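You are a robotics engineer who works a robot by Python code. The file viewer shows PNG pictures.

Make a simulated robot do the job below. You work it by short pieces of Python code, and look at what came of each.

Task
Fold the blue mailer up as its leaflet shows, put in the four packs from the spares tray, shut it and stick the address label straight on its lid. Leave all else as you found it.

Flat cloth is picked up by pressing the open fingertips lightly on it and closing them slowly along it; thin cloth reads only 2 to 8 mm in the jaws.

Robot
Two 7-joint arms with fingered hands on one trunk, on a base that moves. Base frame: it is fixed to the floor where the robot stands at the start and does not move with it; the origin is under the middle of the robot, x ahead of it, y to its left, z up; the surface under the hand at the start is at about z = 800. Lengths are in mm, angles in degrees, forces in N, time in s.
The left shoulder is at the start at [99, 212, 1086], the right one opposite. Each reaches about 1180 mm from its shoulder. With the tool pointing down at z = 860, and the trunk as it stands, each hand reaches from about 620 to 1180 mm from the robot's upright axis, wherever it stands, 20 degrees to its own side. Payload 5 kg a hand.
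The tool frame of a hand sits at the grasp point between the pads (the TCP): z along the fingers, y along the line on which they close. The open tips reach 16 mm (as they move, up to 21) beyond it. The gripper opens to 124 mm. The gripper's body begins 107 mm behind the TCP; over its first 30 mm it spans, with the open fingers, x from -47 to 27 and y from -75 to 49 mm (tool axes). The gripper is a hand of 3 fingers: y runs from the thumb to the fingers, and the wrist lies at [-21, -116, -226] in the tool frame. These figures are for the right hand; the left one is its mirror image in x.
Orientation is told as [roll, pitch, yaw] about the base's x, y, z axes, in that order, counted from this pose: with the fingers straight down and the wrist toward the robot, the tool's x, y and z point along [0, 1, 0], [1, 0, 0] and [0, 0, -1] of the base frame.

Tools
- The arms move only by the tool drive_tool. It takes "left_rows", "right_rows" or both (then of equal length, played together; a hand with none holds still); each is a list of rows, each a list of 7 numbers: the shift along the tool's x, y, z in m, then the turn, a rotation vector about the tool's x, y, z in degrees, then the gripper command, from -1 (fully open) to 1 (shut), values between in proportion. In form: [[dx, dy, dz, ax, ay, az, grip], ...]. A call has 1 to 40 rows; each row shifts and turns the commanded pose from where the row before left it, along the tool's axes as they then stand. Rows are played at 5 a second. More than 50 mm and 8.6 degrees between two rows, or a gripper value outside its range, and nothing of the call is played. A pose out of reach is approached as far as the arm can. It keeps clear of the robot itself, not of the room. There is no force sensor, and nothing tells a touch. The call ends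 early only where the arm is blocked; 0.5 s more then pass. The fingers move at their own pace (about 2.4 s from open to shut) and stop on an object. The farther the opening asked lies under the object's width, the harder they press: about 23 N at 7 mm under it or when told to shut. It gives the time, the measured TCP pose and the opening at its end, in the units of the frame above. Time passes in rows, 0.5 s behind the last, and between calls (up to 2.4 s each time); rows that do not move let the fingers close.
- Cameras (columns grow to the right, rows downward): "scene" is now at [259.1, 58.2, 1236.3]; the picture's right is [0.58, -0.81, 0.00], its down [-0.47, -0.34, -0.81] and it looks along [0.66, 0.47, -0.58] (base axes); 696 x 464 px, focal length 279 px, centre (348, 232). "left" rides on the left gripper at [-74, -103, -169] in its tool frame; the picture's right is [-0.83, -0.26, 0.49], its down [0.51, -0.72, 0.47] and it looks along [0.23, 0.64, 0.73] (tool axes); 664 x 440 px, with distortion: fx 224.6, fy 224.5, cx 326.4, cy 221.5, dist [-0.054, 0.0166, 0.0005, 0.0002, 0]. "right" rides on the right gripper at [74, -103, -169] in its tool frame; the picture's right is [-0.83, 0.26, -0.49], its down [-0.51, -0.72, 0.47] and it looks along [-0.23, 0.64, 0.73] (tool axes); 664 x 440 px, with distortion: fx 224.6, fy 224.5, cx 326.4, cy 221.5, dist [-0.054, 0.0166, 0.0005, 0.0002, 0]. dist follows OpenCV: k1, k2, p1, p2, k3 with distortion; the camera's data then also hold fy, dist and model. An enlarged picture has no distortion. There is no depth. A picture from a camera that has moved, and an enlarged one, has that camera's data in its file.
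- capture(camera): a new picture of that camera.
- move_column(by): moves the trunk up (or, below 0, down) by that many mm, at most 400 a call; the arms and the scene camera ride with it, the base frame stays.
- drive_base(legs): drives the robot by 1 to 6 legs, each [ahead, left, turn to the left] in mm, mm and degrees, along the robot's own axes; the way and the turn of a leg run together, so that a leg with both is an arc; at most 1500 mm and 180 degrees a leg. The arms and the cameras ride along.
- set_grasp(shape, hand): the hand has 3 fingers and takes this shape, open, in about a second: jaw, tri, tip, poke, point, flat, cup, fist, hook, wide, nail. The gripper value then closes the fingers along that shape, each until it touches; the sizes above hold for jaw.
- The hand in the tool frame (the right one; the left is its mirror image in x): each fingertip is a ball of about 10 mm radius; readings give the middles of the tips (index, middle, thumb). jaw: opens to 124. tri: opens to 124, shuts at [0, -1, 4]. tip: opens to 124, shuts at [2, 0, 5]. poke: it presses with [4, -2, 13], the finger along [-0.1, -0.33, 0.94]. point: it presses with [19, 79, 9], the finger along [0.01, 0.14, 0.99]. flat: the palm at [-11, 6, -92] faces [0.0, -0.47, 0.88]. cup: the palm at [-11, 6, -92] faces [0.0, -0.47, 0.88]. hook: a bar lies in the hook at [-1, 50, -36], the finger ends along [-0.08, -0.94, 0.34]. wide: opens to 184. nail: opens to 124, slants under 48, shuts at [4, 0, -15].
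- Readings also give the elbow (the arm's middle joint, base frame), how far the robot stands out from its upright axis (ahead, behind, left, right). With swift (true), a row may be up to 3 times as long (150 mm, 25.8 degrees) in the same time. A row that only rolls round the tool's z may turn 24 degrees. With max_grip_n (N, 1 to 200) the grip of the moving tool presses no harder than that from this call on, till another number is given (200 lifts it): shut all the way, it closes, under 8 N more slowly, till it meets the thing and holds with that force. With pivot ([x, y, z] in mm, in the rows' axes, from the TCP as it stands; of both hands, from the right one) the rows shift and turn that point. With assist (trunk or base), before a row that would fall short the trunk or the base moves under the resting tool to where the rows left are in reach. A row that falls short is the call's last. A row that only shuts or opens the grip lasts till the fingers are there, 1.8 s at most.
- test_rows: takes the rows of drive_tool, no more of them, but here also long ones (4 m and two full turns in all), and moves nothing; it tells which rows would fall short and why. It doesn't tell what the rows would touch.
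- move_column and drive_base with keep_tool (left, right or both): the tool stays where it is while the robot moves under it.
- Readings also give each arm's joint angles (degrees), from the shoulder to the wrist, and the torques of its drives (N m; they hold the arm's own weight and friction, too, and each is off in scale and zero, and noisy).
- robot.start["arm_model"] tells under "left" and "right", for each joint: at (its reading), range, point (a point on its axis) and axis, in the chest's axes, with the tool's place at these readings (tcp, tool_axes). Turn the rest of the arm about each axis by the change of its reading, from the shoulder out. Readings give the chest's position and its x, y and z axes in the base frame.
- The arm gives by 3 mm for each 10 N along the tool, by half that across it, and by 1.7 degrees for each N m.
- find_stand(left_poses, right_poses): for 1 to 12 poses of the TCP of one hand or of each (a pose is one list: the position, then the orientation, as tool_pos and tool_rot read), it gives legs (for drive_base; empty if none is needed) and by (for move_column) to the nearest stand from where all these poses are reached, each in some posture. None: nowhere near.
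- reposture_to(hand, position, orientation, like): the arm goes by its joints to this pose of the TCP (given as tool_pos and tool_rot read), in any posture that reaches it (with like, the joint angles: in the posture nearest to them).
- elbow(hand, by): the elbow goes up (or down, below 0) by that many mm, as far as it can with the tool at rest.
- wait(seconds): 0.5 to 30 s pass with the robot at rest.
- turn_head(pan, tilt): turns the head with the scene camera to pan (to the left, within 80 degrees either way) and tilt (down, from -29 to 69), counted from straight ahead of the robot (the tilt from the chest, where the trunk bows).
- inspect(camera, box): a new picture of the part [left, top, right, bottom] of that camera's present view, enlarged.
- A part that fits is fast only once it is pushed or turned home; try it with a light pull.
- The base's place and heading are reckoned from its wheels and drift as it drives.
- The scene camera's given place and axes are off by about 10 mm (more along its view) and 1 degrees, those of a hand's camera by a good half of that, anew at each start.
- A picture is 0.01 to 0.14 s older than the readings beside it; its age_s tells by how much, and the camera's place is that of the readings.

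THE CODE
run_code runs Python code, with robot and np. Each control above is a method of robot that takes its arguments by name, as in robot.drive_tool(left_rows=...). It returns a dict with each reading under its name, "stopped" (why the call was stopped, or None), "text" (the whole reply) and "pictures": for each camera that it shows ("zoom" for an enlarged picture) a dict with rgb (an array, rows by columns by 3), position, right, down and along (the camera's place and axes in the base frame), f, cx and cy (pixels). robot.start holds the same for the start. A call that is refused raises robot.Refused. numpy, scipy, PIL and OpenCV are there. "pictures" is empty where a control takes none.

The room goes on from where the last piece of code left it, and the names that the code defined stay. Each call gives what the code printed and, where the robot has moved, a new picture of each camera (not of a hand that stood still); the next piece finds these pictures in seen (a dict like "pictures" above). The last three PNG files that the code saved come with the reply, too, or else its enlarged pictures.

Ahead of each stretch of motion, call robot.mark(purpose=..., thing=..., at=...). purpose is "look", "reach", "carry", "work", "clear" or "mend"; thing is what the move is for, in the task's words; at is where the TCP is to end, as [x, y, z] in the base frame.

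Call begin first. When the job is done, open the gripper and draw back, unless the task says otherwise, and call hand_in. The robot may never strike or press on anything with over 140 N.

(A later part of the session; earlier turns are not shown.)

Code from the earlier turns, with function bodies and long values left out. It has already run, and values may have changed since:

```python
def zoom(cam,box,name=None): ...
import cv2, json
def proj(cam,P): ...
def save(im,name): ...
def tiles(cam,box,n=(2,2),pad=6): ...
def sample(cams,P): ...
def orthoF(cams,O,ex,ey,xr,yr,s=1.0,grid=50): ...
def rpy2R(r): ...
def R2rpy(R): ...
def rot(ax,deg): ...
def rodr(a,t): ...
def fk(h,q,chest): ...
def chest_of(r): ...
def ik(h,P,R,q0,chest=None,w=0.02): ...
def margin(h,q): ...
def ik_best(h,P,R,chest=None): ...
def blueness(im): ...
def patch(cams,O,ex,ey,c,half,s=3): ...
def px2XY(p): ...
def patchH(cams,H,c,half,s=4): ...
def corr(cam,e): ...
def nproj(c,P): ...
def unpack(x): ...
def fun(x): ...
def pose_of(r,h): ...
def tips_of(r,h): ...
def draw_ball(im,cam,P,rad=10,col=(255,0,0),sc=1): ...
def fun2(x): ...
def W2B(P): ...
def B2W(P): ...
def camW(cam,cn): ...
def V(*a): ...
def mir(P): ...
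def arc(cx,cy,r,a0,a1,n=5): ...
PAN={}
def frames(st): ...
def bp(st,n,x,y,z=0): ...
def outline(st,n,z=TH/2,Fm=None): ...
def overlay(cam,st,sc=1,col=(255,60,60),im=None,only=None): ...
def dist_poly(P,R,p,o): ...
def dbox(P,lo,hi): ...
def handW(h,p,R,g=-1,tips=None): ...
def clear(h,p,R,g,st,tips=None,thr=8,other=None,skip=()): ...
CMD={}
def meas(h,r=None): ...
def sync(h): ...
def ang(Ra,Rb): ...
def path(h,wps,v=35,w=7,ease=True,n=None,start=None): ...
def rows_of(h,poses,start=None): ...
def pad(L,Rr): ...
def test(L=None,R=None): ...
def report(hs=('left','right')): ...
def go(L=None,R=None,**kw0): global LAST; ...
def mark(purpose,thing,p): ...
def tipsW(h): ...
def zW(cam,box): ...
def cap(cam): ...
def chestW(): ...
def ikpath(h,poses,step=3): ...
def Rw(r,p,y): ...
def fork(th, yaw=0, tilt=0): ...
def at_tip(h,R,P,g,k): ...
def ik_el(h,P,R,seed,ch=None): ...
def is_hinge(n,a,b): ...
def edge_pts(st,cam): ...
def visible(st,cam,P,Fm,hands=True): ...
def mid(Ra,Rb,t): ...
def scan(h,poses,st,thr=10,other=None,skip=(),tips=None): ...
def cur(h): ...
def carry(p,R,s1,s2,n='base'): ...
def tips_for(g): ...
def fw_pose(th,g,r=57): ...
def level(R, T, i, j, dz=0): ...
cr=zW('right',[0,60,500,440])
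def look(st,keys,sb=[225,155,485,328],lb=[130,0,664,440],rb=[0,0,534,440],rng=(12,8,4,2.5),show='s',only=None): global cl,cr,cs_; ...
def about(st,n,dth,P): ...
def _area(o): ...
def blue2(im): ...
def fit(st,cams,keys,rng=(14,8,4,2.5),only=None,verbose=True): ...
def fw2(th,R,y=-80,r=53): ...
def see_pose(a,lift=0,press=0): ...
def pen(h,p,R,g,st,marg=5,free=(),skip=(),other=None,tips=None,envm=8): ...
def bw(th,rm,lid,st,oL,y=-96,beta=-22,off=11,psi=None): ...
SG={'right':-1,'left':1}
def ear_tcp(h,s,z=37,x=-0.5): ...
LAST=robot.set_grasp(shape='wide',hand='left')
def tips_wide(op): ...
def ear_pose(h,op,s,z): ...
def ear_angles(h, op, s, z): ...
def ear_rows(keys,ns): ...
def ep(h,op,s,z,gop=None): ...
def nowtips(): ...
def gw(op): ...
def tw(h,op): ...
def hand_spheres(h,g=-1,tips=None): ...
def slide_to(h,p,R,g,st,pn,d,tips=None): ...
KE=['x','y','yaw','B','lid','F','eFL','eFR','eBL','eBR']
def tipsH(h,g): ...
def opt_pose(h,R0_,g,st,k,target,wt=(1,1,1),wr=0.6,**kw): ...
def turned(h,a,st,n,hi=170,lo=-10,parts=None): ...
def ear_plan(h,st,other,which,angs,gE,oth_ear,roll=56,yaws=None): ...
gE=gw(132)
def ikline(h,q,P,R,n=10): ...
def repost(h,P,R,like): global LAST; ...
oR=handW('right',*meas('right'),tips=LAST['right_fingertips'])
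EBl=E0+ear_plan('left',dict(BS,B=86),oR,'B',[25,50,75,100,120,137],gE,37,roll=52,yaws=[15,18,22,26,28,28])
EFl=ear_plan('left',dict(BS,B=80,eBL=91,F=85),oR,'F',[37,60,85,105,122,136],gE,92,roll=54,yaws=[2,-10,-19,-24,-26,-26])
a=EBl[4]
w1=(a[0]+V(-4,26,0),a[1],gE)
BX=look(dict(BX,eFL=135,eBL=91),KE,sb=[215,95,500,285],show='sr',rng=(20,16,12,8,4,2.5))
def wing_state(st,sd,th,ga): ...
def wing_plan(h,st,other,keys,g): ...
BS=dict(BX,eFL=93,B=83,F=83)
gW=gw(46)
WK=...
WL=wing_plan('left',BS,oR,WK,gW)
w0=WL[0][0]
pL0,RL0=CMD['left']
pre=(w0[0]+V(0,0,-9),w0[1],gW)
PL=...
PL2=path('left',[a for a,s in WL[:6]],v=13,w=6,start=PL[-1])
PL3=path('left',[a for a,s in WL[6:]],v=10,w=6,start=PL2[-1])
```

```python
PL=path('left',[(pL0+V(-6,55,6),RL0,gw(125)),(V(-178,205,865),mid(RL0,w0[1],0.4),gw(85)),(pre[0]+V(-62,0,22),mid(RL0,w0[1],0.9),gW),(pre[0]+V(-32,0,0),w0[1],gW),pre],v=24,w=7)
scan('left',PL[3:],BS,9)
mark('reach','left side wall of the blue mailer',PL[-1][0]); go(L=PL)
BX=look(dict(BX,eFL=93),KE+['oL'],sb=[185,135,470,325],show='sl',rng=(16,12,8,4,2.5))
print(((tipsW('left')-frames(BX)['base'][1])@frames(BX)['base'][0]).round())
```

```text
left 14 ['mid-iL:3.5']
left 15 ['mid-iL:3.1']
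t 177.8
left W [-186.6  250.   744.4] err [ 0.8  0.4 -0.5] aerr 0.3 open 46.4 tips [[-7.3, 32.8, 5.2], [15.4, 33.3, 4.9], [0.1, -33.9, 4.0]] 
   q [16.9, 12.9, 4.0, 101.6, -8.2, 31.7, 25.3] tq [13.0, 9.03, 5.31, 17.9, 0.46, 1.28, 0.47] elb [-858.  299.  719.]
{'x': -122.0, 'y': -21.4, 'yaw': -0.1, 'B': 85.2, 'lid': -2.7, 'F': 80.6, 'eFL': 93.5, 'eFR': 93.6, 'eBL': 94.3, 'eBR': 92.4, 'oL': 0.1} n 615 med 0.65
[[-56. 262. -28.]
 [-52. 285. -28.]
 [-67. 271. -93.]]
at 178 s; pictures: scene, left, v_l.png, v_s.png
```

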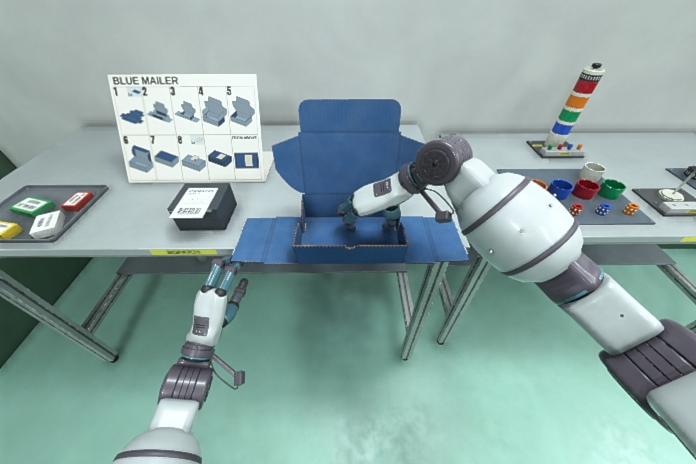

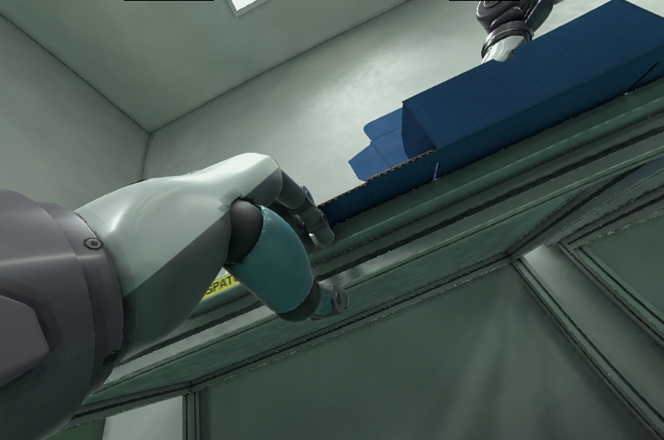

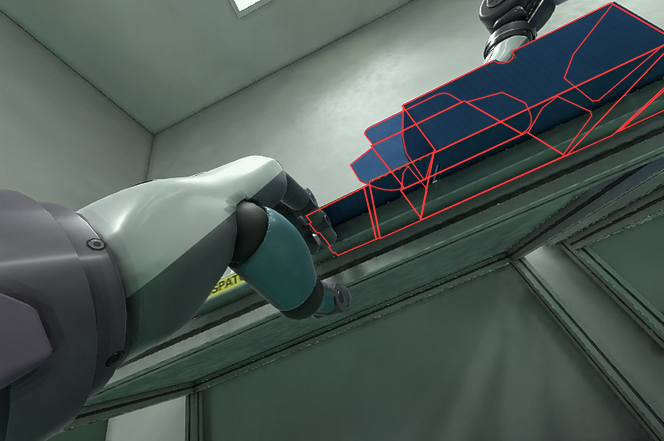

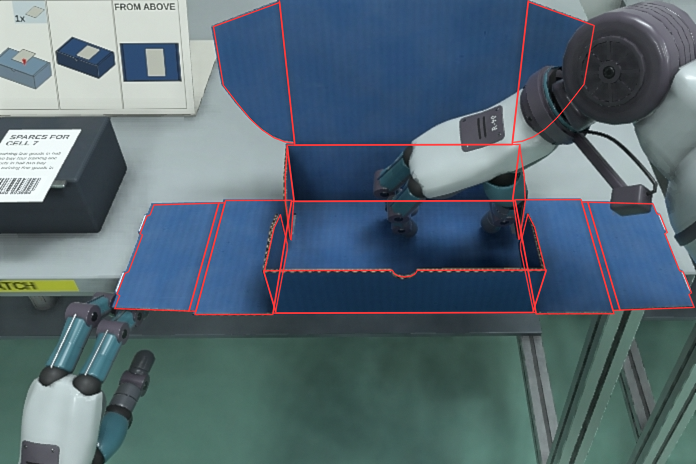

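```python
sh=V(0.3,-1.5,0)
WP=[(a[0]+sh,a[1],gW) for a,s in WL]
PL2=path('left',WP[:6],v=13,w=6)
k=int(np.argmin([np.linalg.norm(q[0]-WP[2][0]) for q in PL2]))+1
mark('work','left side wall of the blue mailer',PL2[-1][0]); go(L=PL2[:k])
KW=['x','y','yaw','B','lid','F','oL','sL','iL','roll']
BX=look(dict(BX,oL=40,sL=5,iL=5),KW,sb=[185,115,470,305],show='s',rng=(25,16,12,8,4,2.5))
if BX['oL']>28:
    go(L=PL2[k:])
    BX=look(dict(BX,oL=88,sL=11,iL=11),KW,sb=[215,115,470,285],show='sr',rng=(25,16,12,8,4,2.5))
```

```text
t 180.4
left W [-175.5  225.3  867.3] err [ 0.4 -0.2  0.6] aerr 0.3 open 46.8 tips [[-9.1, 33.0, 5.2], [15.4, 33.3, 4.9], [0.1, -33.9, 4.0]] 
   q [37.6, 63.5, -25.1, 109.8, -4.1, 22.5, 63.7] tq [26.33, 27.01, 18.76, 10.0, 0.83, 0.98, 0.53] elb [-723.  612.  957.]
{'x': -122.0, 'y': -20.9, 'yaw': -0.1, 'B': 81.9, 'lid': 1.6, 'F': 80.6, 'oL': 41.0, 'sL': 8.2, 'iL': 10.6, 'roll': -0.2} n 669 med 0.72
t 183.1
left W [-130.   122.6  915.2] err [-0.6  1.1 -0.2] aerr 0.1 open 46.3 tips [[-7.8, 32.1, 5.5], [15.4, 33.3, 4.9], [0.1, -33.9, 4.0]] 
   q [89.3, 52.8, -62.3, 89.5, -38.1, 59.5, 100.9] tq [46.54, 11.07, 19.75, 6.84, 1.38, -0.24, 0.47] elb [-500.  553. 1028.]
{'x': -121.4, 'y': -20.7, 'yaw': -0.2, 'B': 84.8, 'lid': -2.8, 'F': 81.3, 'oL': 89.9, 'sL': 80.5, 'iL': -69.8, 'roll': -0.0} n 589 med 0.66
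at 183 s; pictures: scene, left, v_r.png, v_s.png
```

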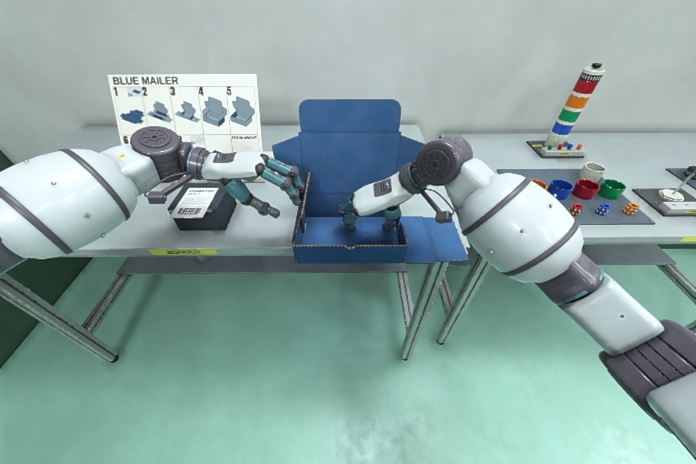

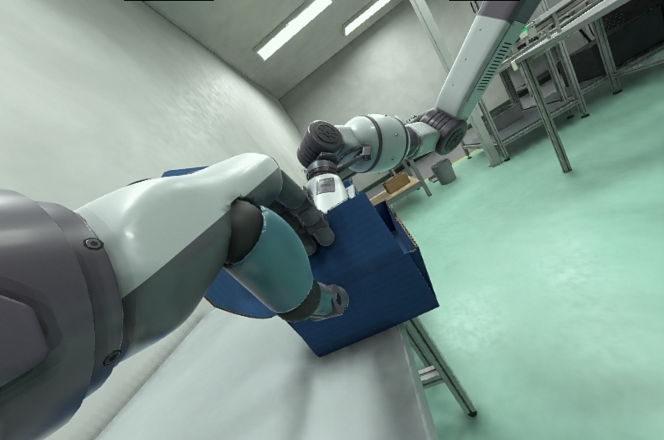

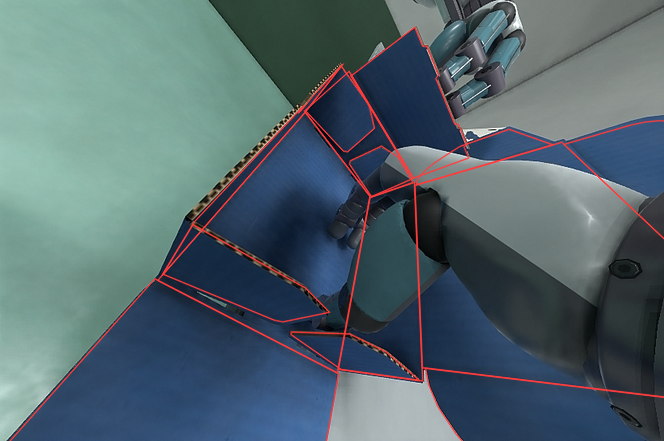

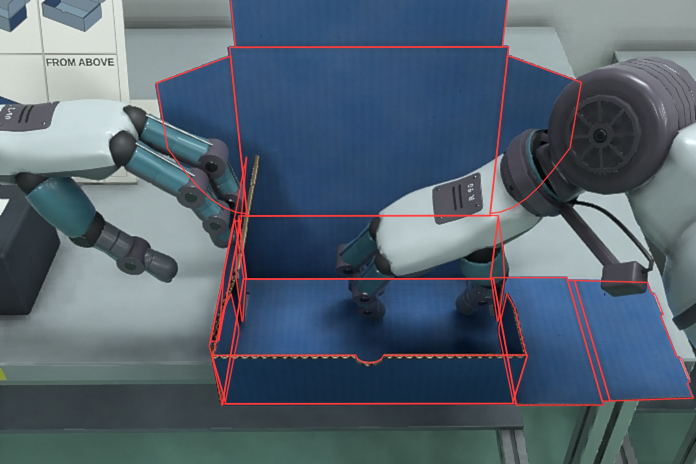

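```python
_frames=frames
def frames(st):
    if 'gL' in st or 'gR' in st:
        st=dict(st)
        for sd in 'LR':
            if 'g'+sd in st: st['s'+sd]=st['g'+sd]+st.get('d'+sd,0); st['i'+sd]=st['g'+sd]-st.get('d'+sd,0)
    return _frames(st)
BX.pop('sL'); BX.pop('iL'); BX['roll']=0
KW=['x','y','yaw','B','lid','F','oL','gL']
PL3=path('left',WP[6:],v=10,w=6)
k=int(np.argmin([np.linalg.norm(q[0]-WP[9][0]) for q in PL3]))+1
mark('work','left side wall of the blue mailer',PL3[-1][0]); go(L=PL3[:k])
BX=look(dict(BX,oL=88,gL=55),KW+['eFL','eBL'],sb=[255,165,405,265],rb=[230,30,480,230],show='sr',rng=(20,12,8,4,2.5))
save(cr['rgb'],'c.png')
```

```text
t 185.5
left W [-127.9   82.4  880.5] err [-0.5 -1.4  1.4] aerr 0.3 open 46.9 tips [[-8.4, 33.5, 5.1], [16.0, 32.1, 4.0], [0.1, -33.9, 4.0]] 
   q [109.1, 45.7, -81.8, 95.8, -73.4, 62.4, 133.0] tq [47.63, 4.39, 19.03, 2.93, 0.45, -0.14, 0.29] elb [-426.  513. 1108.]
{'x': -123.8, 'y': -20.6, 'yaw': 0.1, 'B': 79.8, 'lid': 5.6, 'F': 83.4, 'oL': 91.7, 'gL': 54.4, 'eFL': 84.6, 'eBL': 80.8} n 395 med 0.68
at 185 s; pictures: scene, left, v_r.png, v_s.png, c.png
```

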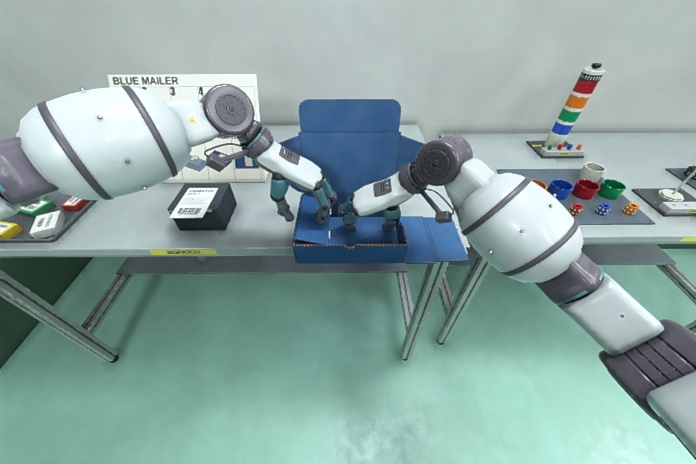

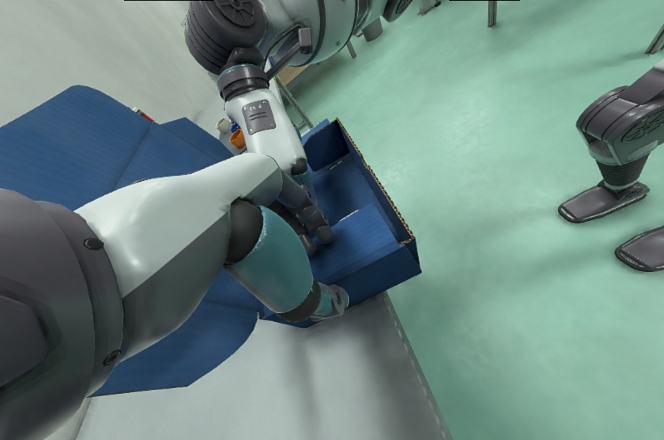

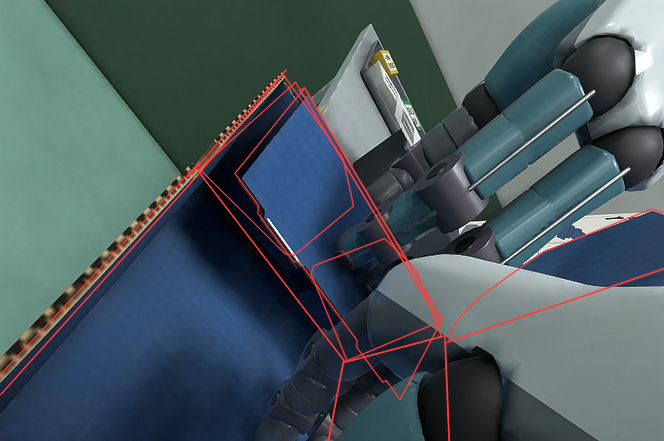

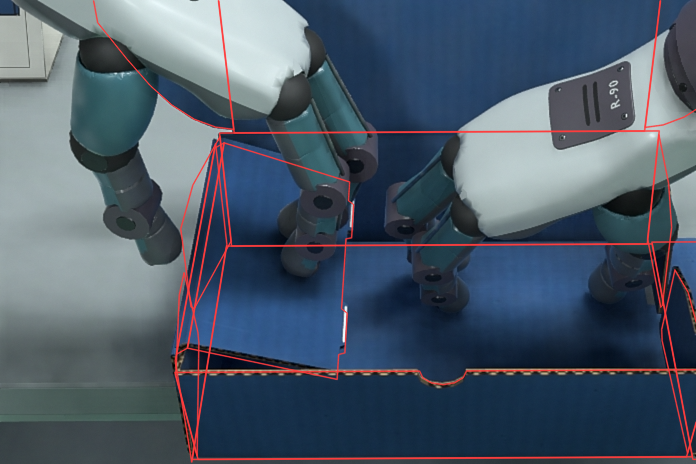

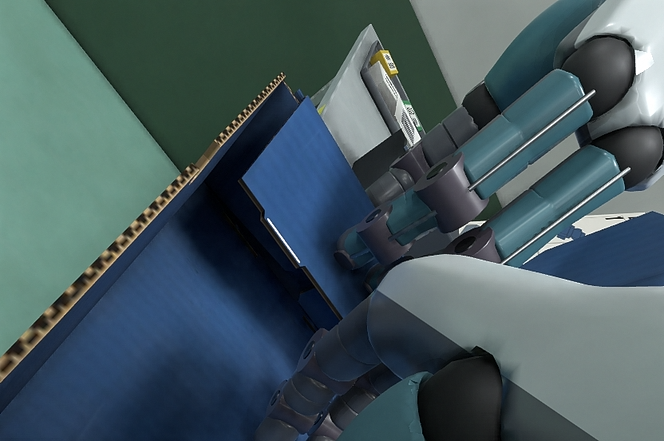

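```python
BX=dict(BX,x=-122,y=-20.8,yaw=-0.1,B=84,lid=-2,F=82,eFL=91,eBL=91)
WL2=wing_plan('left',BX,oR,[(90,67,90,0,-14,47),(90,75,90,0,-14,48)],gW)
PL=path('left',[a for a,s in WL2],v=8,ease=False); PL+=PL[-1:]
go(L=PL)
BX=look(dict(BX,oL=88,gL=73),['B','F','oL','gL'],sb=[255,165,405,265],rb=[230,30,480,230],show='sr',rng=(12,8,4,2.5))
save(zoom('left',[310,190,440,330])['rgb'],'c.png')
```

```text
90 67 [ 0.  2.  1.  0. -1.  1.] ['thbtip-oL:2.1', 'thbtip-sL:2.1', 'midtip-iL:-1.3'] [[-14.0, 72.0, 72.0], [11.0, 72.0, 72.0], [-6.0, 138.0, 74.0]]
90 75 [ 0.  2.  1.  1. -1.  1.] ['thbtip-oL:1.9', 'thbtip-sL:1.9', 'midtip-iL:-1.3'] [[-14.0, 71.0, 72.0], [11.0, 72.0, 72.0], [-6.0, 138.0, 74.0]]
t 186.4
left W [-127.4   83.4  881.5] err [ 0.1 -0.3  0.5] aerr 0.2 open 45.1 tips [[-9.2, 32.6, 5.7], [15.2, 31.7, 5.0], [0.1, -33.9, 4.0]] 
   q [109.4, 45.8, -82.0, 96.2, -74.1, 62.3, 134.0] tq [47.11, 4.63, 18.53, 4.21, 0.52, -0.18, 0.32] elb [-426.  509. 1110.]
{'B': 84.5, 'F': 83.0, 'oL': 93.8, 'gL': 59.8} n 372 med 0.99
at 186 s; pictures: scene, v_r.png, v_s.png, c.png
```

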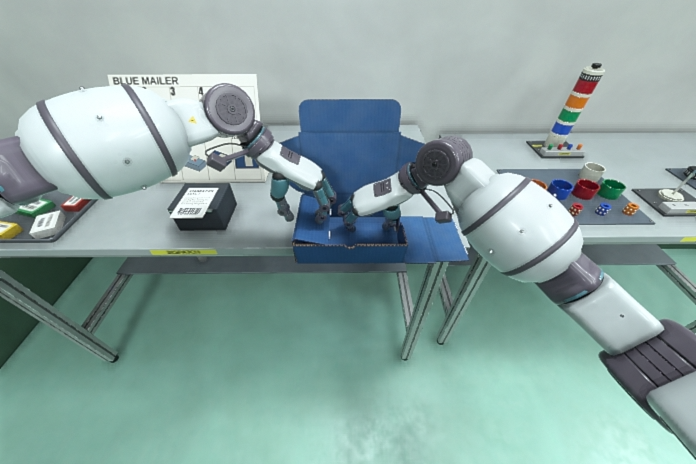

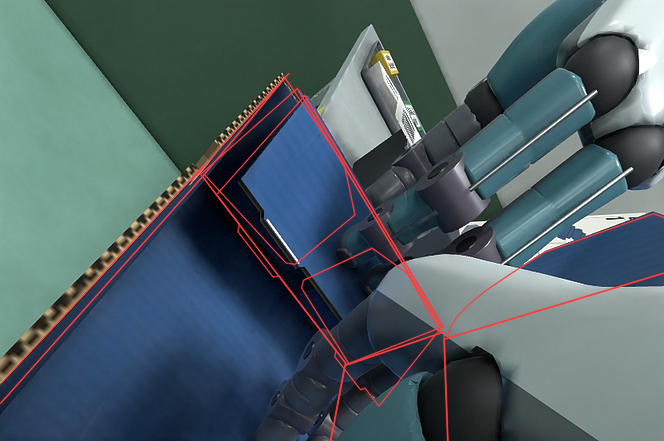

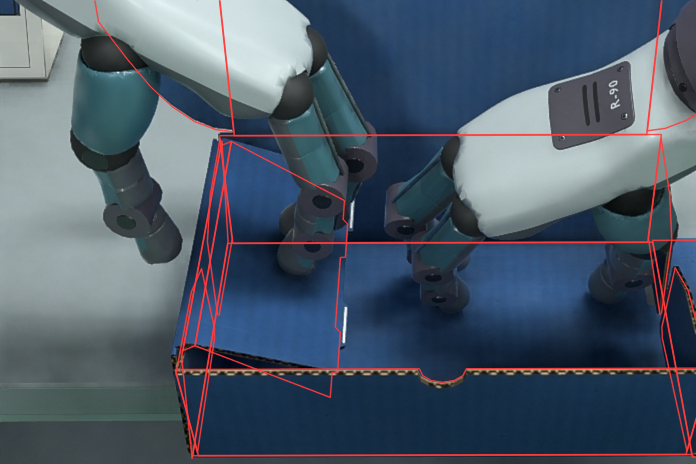

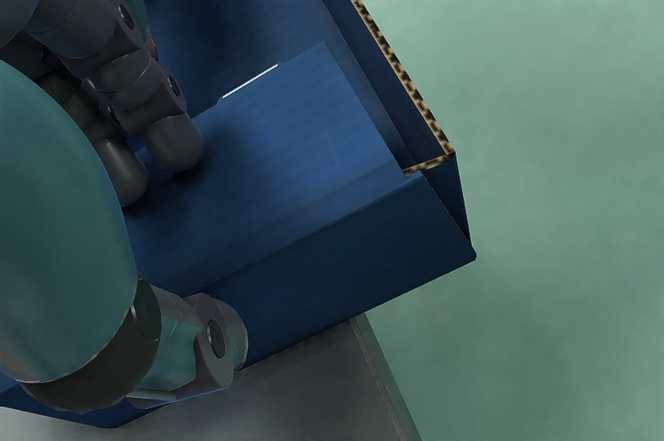

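```python
def wing_state(st,sd,th,ga):
    s={k:v for k,v in st.items() if k not in ('s'+sd,'i'+sd,'d'+sd)}; s['o'+sd]=th; s['g'+sd]=ga; return s
BX=dict(BX,B=84,F=82)
WL2=wing_plan('left',BX,oR,[(90,67,90,0,-14,47),(90,75,90,0,-14,48)],gW)
PL=path('left',[a for a,s in WL2],v=8,ease=False); PL+=PL[-1:]
assert CMD['left'][0][2]-PL[-1][0][2]>20
go(L=PL)
BX=look(dict(BX,oL=88,gL=73),['B','F','oL','gL'],sb=[255,165,405,265],rb=[230,30,480,230],show='sr',rng=(12,8,4,2.5))
save(zoom('left',[310,150,440,330])['rgb'],'c.png')
```

```text
90 67 [-0. -0.  0. -0. -0. -0.] ['thb-oL:2.5', 'thb-sL:2.5', 'midtip-iL:-1.1'] [[-14.0, 76.0, 51.0], [11.0, 76.0, 50.0], [-5.0, 142.0, 52.0]]
90 75 [-0. -0.  0. -0. -0. -0.] ['midtip-iL:-1.1'] [[-14.0, 84.0, 38.0], [11.0, 83.0, 37.0], [-5.0, 150.0, 39.0]]
t 188.2
left W [-126.9   93.9  847.4] err [-0.3 -1.8  0.9] aerr 0.4 open 47.6 tips [[-8.9, 32.7, 3.9], [14.3, 32.9, 5.0], [0.1, -33.9, 4.0]] 
   q [106.4, 45.9, -81.8, 93.9, -72.7, 62.0, 129.1] tq [47.57, 6.32, 18.54, 3.16, 0.16, 0.1, 0.31] elb [-429.  512. 1094.]
{'B': 84.2, 'F': 84.1, 'oL': 89.0, 'gL': 72.5} n 340 med 0.86
at 188 s; pictures: scene, left, v_r.png, v_s.png, c.png
```

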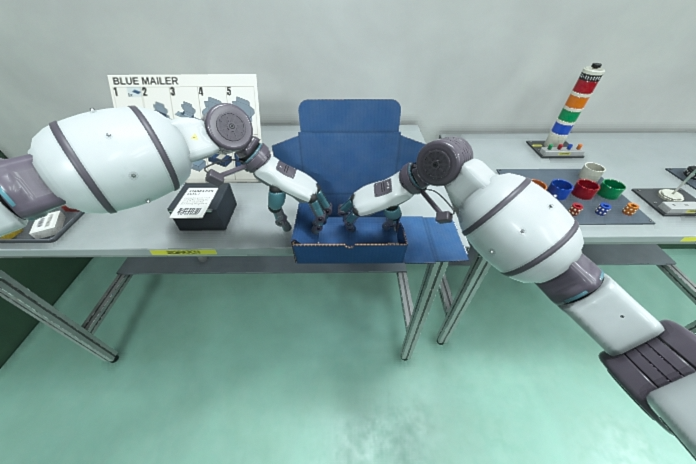

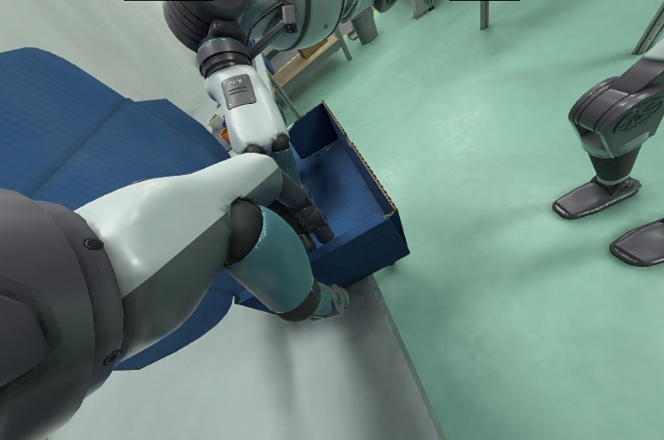

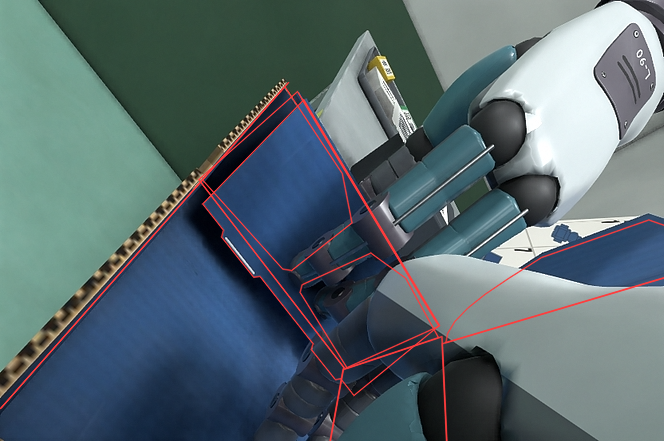

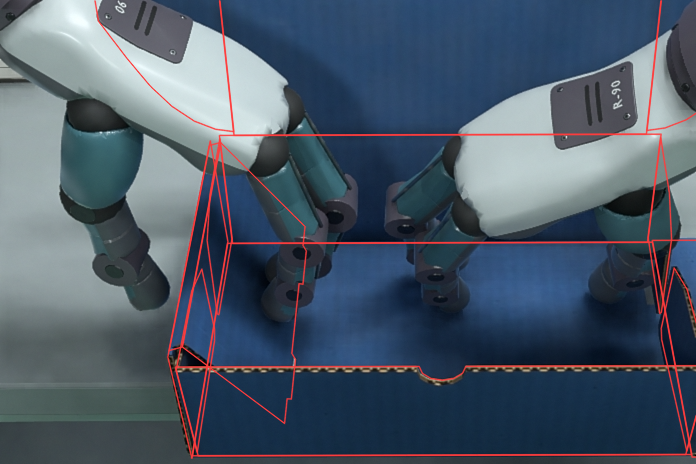

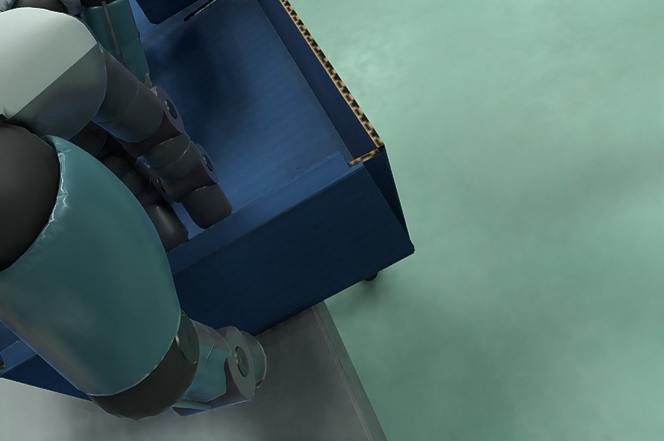

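```python
p0,Rl0=CMD['left']
PL=[(p0+V(0,dy,dz),Rl0,1.0) for dy,dz in [(3,-3),(6.5,-5.5),(10,-8),(12,-9)]]
PL+=PL[-1:]*3
go(L=PL); nowtips()
BX=look(dict(BX,oL=89,gL=86),['B','F','oL','gL'],sb=[255,165,405,265],rb=[250,60,450,220],show='s',rng=(12,8,4,2.5))
save(cr['rgb'],'b.png'); save(zoom('left',[310,150,440,330])['rgb'],'c.png')
print(((tipsW('left')-frames(BX)['base'][1])@frames(BX)['base'][0]).round())
```

```text
t 190.1
left W [-127.9  104.6  840.9] err [-1.2 -3.1  3.4] aerr 0.7 open 36.5 tips [[-8.6, 38.2, 5.1], [16.2, 38.4, 5.5], [0.7, -15.6, 4.2]] 
   q [105.6, 46.8, -81.5, 93.6, -72.3, 61.8, 127.5] tq [44.37, 9.15, 15.83, 2.44, -0.56, 0.69, 0.32] elb [-434.  514. 1088.]
left [[-6.0, 36.0, 8.0], [17.0, 36.0, 8.0], [1.0, -17.0, 7.0]]
right [[10.0, 41.0, 10.0], [-13.0, 42.0, 9.0], [2.0, -43.0, 8.0]]
{'B': 84.6, 'F': 83.8, 'oL': 89.7, 'gL': 76.5} n 340 med 0.67
[[-15.  87.  32.]
 [ 10.  87.  32.]
 [ -5. 141.  33.]]
at 191 s; pictures: scene, left, v_s.png, b.png, c.png
```

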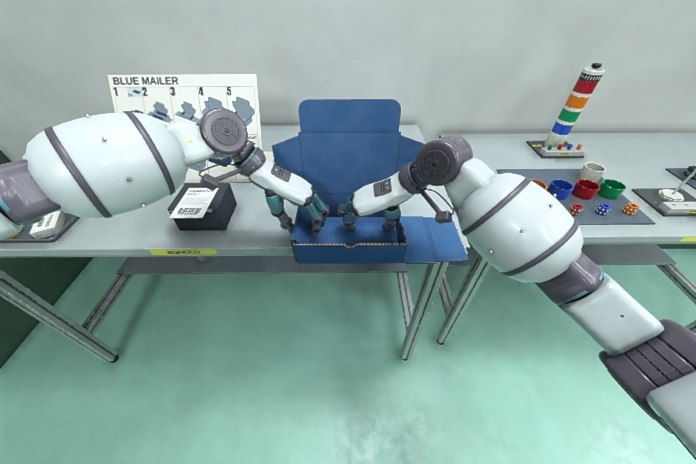

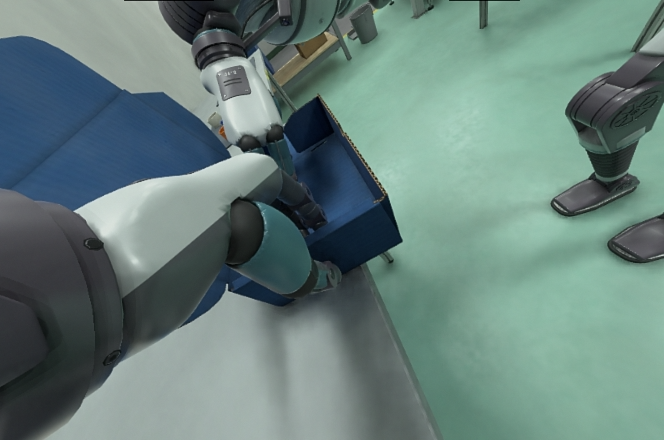

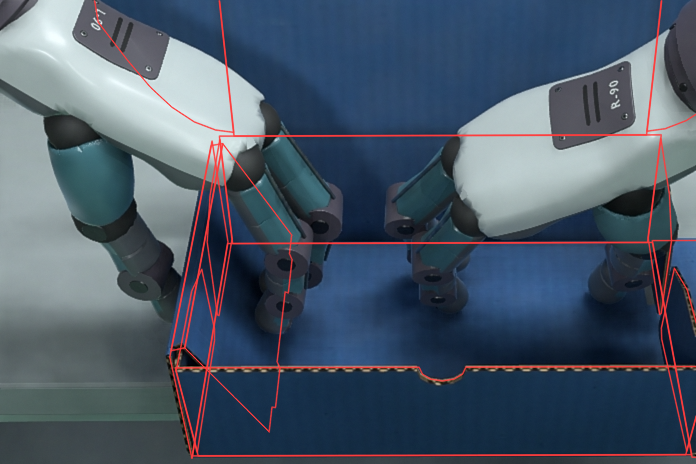

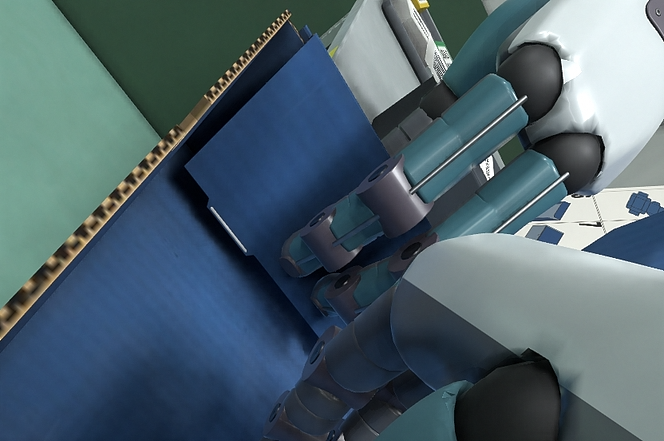

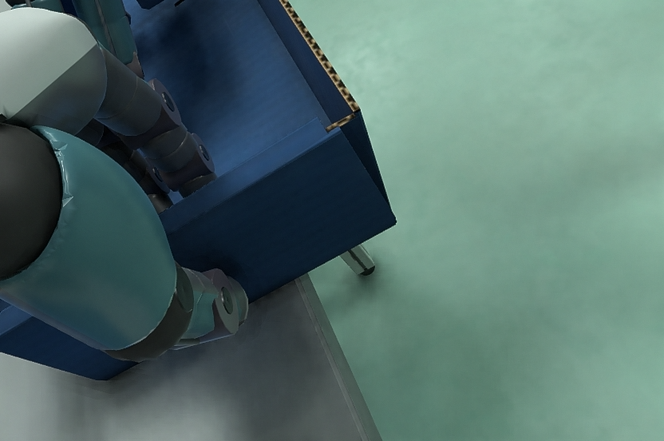

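```python
z1=zW('right',[295,105,365,175]); z2=zW('right',[320,55,380,105]); z3=zW('scene',[283,222,333,255]); z4=zW('left',[350,170,410,230])
save(np.hstack([z1['rgb'],z2['rgb']]),'a.png'); save(z3['rgb'],'b.png'); save(z4['rgb'],'c.png')
```

```text
at 191 s; pictures: a.png, b.png, c.png
```

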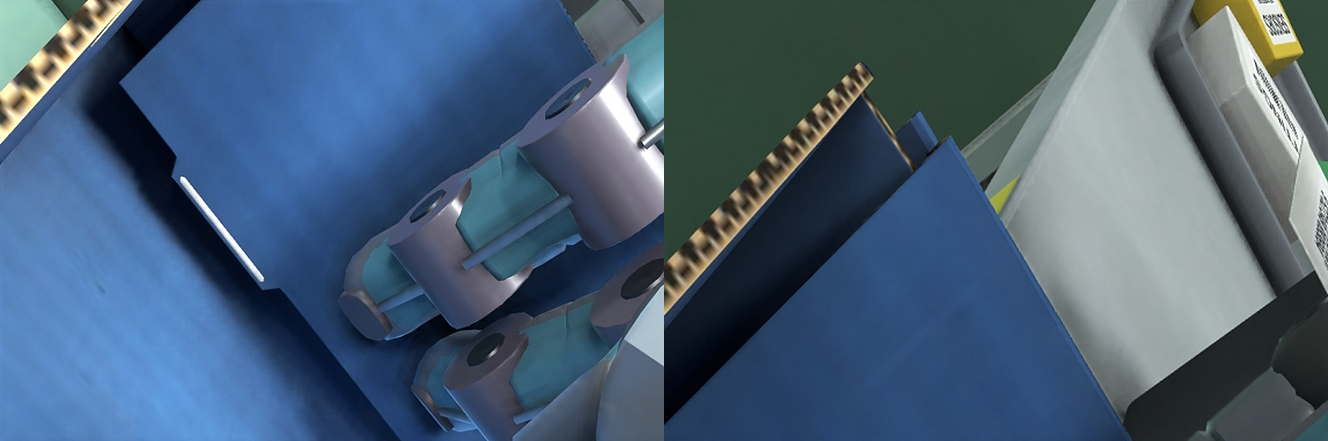

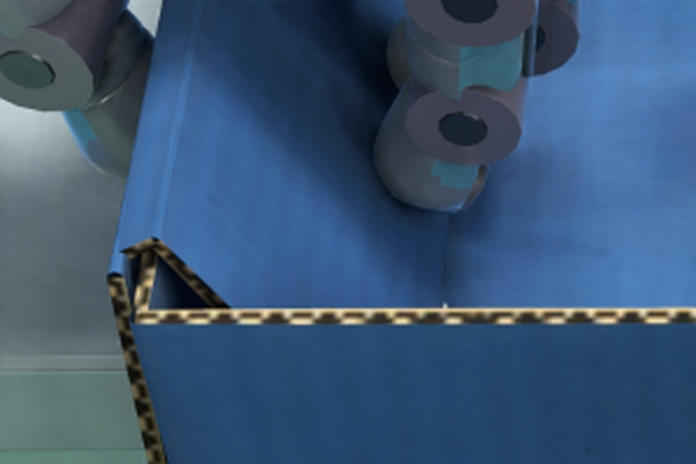

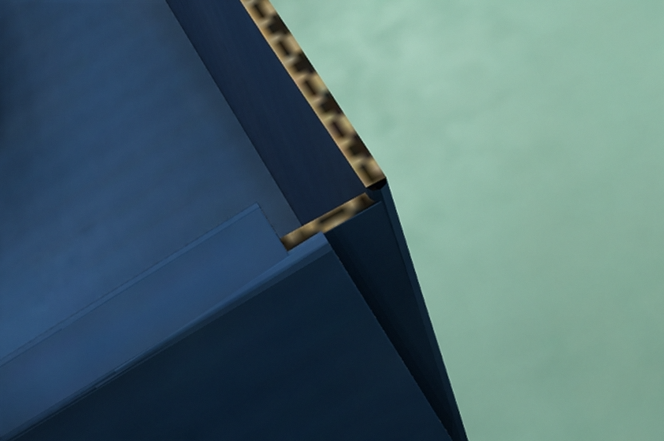

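```python
import inspect as _i
st=dict(BX)
cl=cap('left'); cr=cap('right'); cs_=cap('scene')
print(type(cl), cl.keys() if isinstance(cl,dict) else '')
zr=zW('right',[0,0,534,440]); zl=zW('left',[130,0,664,440]); zs=zW('scene',[225,155,485,328])
save(zr['rgb'],'a_r.png'); save(zl['rgb'],'a_l.png'); save(zs['rgb'],'a_s.png')
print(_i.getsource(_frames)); print(PAN)
```

```text
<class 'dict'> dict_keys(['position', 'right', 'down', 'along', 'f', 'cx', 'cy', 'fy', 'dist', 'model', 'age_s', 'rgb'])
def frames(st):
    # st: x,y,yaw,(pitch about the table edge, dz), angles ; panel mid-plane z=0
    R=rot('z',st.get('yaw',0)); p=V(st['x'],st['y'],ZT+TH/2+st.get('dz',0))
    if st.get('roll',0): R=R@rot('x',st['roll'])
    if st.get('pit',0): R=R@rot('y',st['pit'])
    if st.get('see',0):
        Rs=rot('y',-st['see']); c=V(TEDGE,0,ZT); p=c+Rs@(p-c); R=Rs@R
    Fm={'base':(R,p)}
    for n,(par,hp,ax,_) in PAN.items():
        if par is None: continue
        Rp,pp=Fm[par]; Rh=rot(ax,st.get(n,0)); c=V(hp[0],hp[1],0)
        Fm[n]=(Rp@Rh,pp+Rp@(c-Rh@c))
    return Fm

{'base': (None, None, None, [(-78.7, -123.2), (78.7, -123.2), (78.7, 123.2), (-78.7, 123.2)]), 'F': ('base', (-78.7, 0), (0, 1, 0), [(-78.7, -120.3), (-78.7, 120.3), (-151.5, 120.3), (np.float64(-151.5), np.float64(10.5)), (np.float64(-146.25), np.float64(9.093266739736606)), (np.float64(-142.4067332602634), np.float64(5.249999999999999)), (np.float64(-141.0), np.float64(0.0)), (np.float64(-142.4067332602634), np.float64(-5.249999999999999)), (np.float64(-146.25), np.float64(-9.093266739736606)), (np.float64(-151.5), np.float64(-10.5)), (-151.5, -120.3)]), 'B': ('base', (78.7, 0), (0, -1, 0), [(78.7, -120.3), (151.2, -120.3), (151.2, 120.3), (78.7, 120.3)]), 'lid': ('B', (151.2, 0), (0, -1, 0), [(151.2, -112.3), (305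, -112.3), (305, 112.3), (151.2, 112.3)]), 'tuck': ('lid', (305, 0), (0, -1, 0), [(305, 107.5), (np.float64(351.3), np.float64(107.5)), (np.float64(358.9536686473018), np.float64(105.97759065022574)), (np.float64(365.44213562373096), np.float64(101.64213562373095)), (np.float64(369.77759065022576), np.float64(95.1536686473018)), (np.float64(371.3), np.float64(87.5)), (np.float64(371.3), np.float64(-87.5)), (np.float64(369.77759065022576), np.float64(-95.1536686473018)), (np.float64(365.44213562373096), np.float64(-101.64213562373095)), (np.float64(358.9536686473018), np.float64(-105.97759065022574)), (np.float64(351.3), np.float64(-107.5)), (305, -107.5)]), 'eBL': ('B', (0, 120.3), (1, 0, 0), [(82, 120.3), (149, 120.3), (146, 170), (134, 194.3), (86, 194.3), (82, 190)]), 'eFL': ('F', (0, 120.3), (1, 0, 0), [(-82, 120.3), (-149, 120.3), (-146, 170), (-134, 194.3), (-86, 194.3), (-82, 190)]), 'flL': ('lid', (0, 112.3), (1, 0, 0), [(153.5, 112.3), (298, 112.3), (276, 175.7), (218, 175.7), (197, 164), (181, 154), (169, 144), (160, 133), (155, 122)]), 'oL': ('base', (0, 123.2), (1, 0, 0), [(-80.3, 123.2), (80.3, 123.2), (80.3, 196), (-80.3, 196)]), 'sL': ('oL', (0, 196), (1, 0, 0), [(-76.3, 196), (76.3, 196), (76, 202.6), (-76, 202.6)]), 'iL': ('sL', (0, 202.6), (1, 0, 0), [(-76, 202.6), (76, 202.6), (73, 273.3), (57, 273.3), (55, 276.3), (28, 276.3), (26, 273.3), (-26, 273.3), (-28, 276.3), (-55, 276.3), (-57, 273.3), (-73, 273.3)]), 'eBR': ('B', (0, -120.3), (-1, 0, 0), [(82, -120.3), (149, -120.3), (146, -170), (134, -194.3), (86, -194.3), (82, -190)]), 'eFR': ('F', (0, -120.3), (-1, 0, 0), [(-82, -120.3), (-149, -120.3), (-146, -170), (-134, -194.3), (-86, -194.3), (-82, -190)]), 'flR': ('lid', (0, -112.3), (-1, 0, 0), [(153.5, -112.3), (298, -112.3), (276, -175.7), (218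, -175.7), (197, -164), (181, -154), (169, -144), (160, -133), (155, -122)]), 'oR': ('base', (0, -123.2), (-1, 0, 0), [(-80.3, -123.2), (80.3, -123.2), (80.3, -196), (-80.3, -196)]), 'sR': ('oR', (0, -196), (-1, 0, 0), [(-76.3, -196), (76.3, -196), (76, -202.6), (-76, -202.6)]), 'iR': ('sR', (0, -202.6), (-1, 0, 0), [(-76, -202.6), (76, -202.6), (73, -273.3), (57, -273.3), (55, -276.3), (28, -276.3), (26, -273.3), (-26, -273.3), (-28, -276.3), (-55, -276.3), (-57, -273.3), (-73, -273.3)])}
at 191 s; pictures: a_r.png, a_l.png, a_s.png
```

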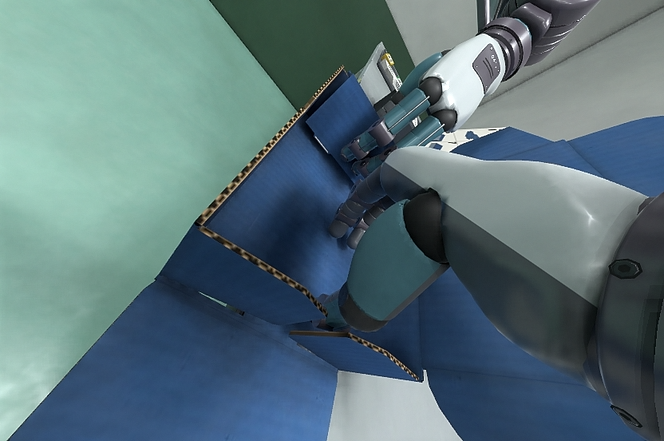

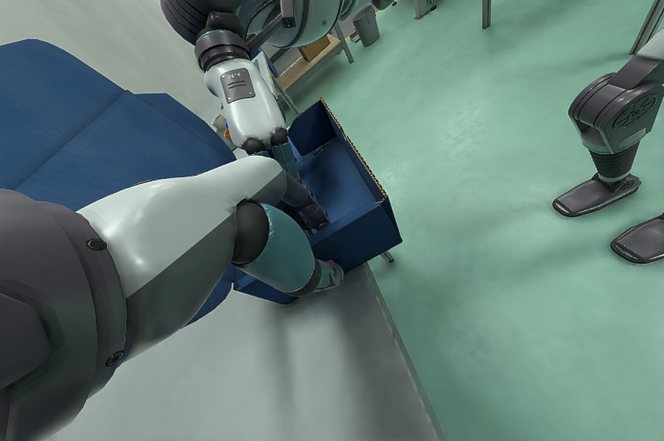

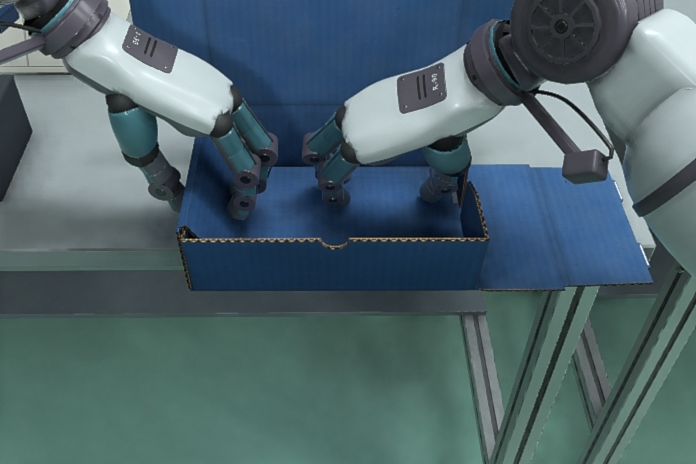

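```python
def zat(cam,P,half):
    c=cap(cam); uv=proj(c,np.array(P,float)); uv=np.ravel(uv)
    W_,H_=(696,464) if cam=='scene' else (664,440)
    hx=half; hy=half*H_/W_
    b=[max(0,uv[0]-hx),max(0,uv[1]-hy),min(W_,uv[0]+hx),min(H_,uv[1]+hy)]
    return zW(cam,[int(round(x)) for x in b])
z1=zat('right',bp(st,'base',-45,100,35),60)
z2=zat('scene',bp(st,'base',-20,105,40),58)
z3=zat('left',bp(st,'base',-40,115,60),70)
save(z1['rgb'],'a_r.png'); save(z2['rgb'],'a_s.png'); save(z3['rgb'],'a_l.png')
print(meas('left'),meas('right'))
```

```text
(array([-127.87,  104.6 ,  840.9 ]), array([[ 1.  , -0.01,  0.01],
       [-0.01, -1.  , -0.01],
       [ 0.01,  0.01, -1.  ]])) (array([-94.58, -69.97, 820.6 ]), array([[-0.94,  0.  ,  0.34],
       [ 0.02,  1.  ,  0.03],
       [-0.34,  0.04, -0.94]]))
at 191 s; pictures: a_r.png, a_s.png, a_l.png
```

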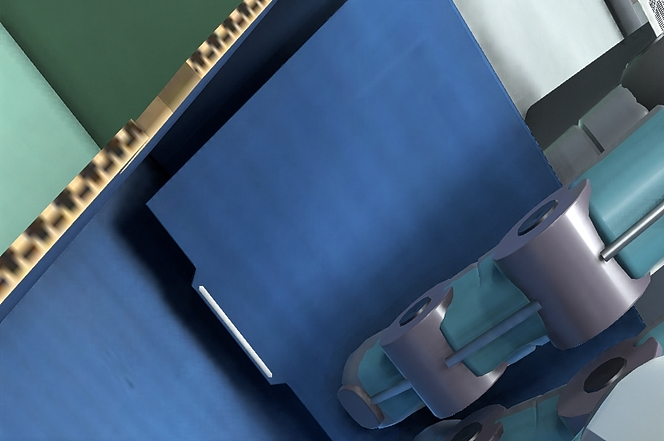

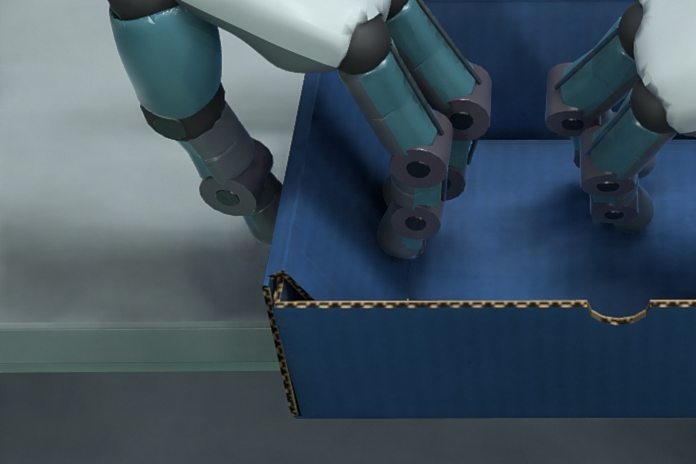

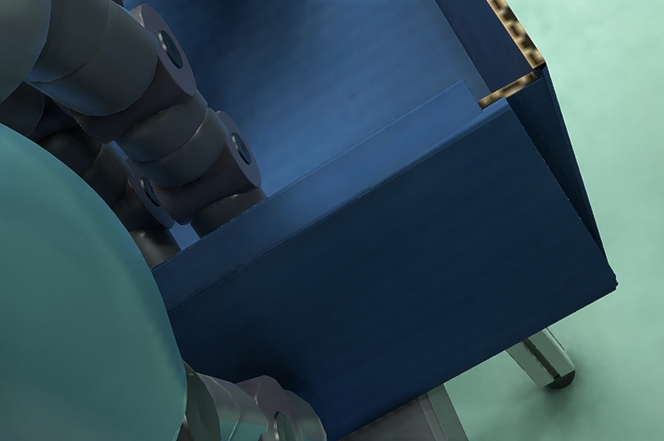

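```python
TL=np.array(LAST['left_fingertips'])
p,R=meas('left')
print(clear('left',p,R,1,st,tips=TL,thr=12))
P,r_,N=handW('left',p,R,1,TL)
Rb,pb=frames(st)['base']
for a,b,c in zip(((P-pb)@Rb).round(),r_,N):
    if c.startswith('th'): print(c,a,b)
def drawS(c,P,r_,im=None,col=(255,255,0)):
    im=c['rgb'].copy() if im is None else im
    uv=proj(c,P); d=(P-c['position'])@c['along']
    for (u,v),rr,dd in zip(uv,r_,d):
        if dd>20: cv2.circle(im,(int(u),int(v)),int(c['f']*rr/dd),col,1,cv2.LINE_AA)
    return im
z2=zat('scene',bp(st,'base',-20,115,70),70)
sel=[i for i,n in enumerate(N) if n.startswith('th')]
save(drawS(z2,P[sel],r_[sel],overlay(z2,st,only=['oL','sL','iL'])),'a_s.png')
z3=zat('left',bp(st,'base',-5,135,50),90)
save(z3['rgb'],'a_l.png')
```

```text
['thb-eFL:9.5', 'thb-oL:4.7', 'thb-sL:6.0', 'idxtip-iL:-4.0']
thb [-15. 157. 159.] 17.0
thb [-14. 156. 151.] 18.0
thb [-14. 154. 143.] 19.0
thb [-13. 153. 135.] 20.0
thb [-12. 152. 127.] 21.0
thb [-11. 151. 119.] 19.75
thb [-11. 150. 112.] 18.5
thb [-10. 149. 105.] 17.25
thb [ -9. 148.  97.] 16.0
thb [ -9. 147.  87.] 15.25
thb [ -8. 145.  77.] 14.5
thb [ -7. 144.  67.] 13.75
thb [ -7. 143.  57.] 13.0
thb [ -6. 142.  51.] 12.5
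thb [ -6. 142.  45.] 12.0
thb [ -6. 141.  39.] 11.5
thbtip [ -5. 141.  33.] 11.0
at 191 s; pictures: a_s.png, a_l.png
```

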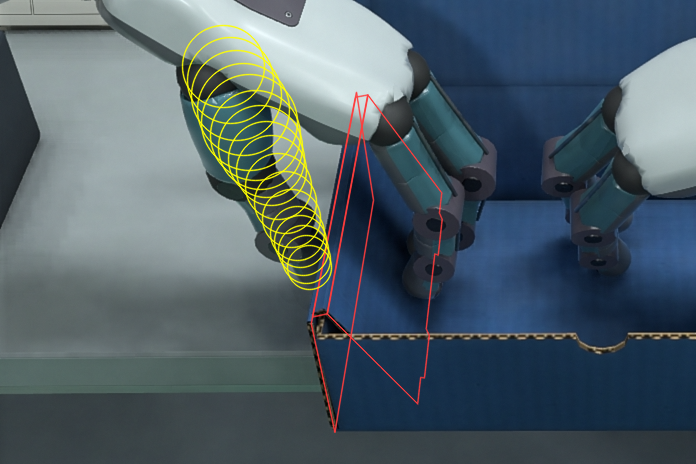

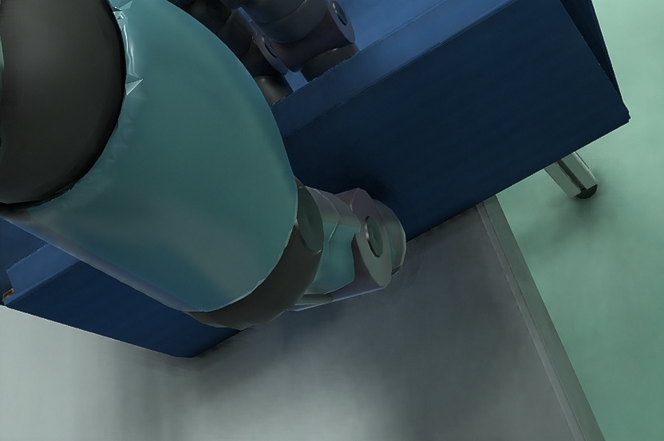

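```python
def thick(c,st,names,im=None,off=(0,0),cols=None,sc=1):
    im=(cv2.resize(c['rgb'],None,fx=sc,fy=sc,interpolation=cv2.INTER_CUBIC) if sc!=1 else c['rgb'].copy()) if im is None else im
    Fm=frames(st); cols=cols or [(255,60,60),(60,255,60),(255,255,0),(255,0,255),(0,255,255),(255,255,255)]
    for k,n in enumerate(names):
        for z in (-1.45,1.45):
            o=outline(st,n,z,Fm); o=np.vstack([o,o[:1]])
            pts=np.vstack([np.linspace(a,b,8) for a,b in zip(o[:-1],o[1:])]); uv=(proj(c,pts)+off)*sc-0.5
            for a,b in zip(uv[:-1],uv[1:]):
                if np.abs(np.r_[a,b]).max()<6000: cv2.line(im,tuple(np.int32(a*16)),tuple(np.int32(b*16)),cols[k%len(cols)],1,cv2.LINE_AA,4)
    return im
def gam(im,g=0.6): return (255*(im/255.)**g).astype(np.uint8)
z3=zat('left',bp(st,'base',-76,118,70),28)
z2=zat('scene',bp(st,'base',-76,115,68),20)
a=gam(z3['rgb']); b=thick(z3,st,['oL','sL','iL','eFL','F'],im=a.copy())
save(np.hstack([a,b]),'a_l.png')
a=gam(z2['rgb']); b=thick(z2,st,['oL','sL','iL','eFL','F'],im=a.copy())
save(np.hstack([a,b]),'a_s.png')
```

```text
at 191 s; pictures: a_l.png, a_s.png
```

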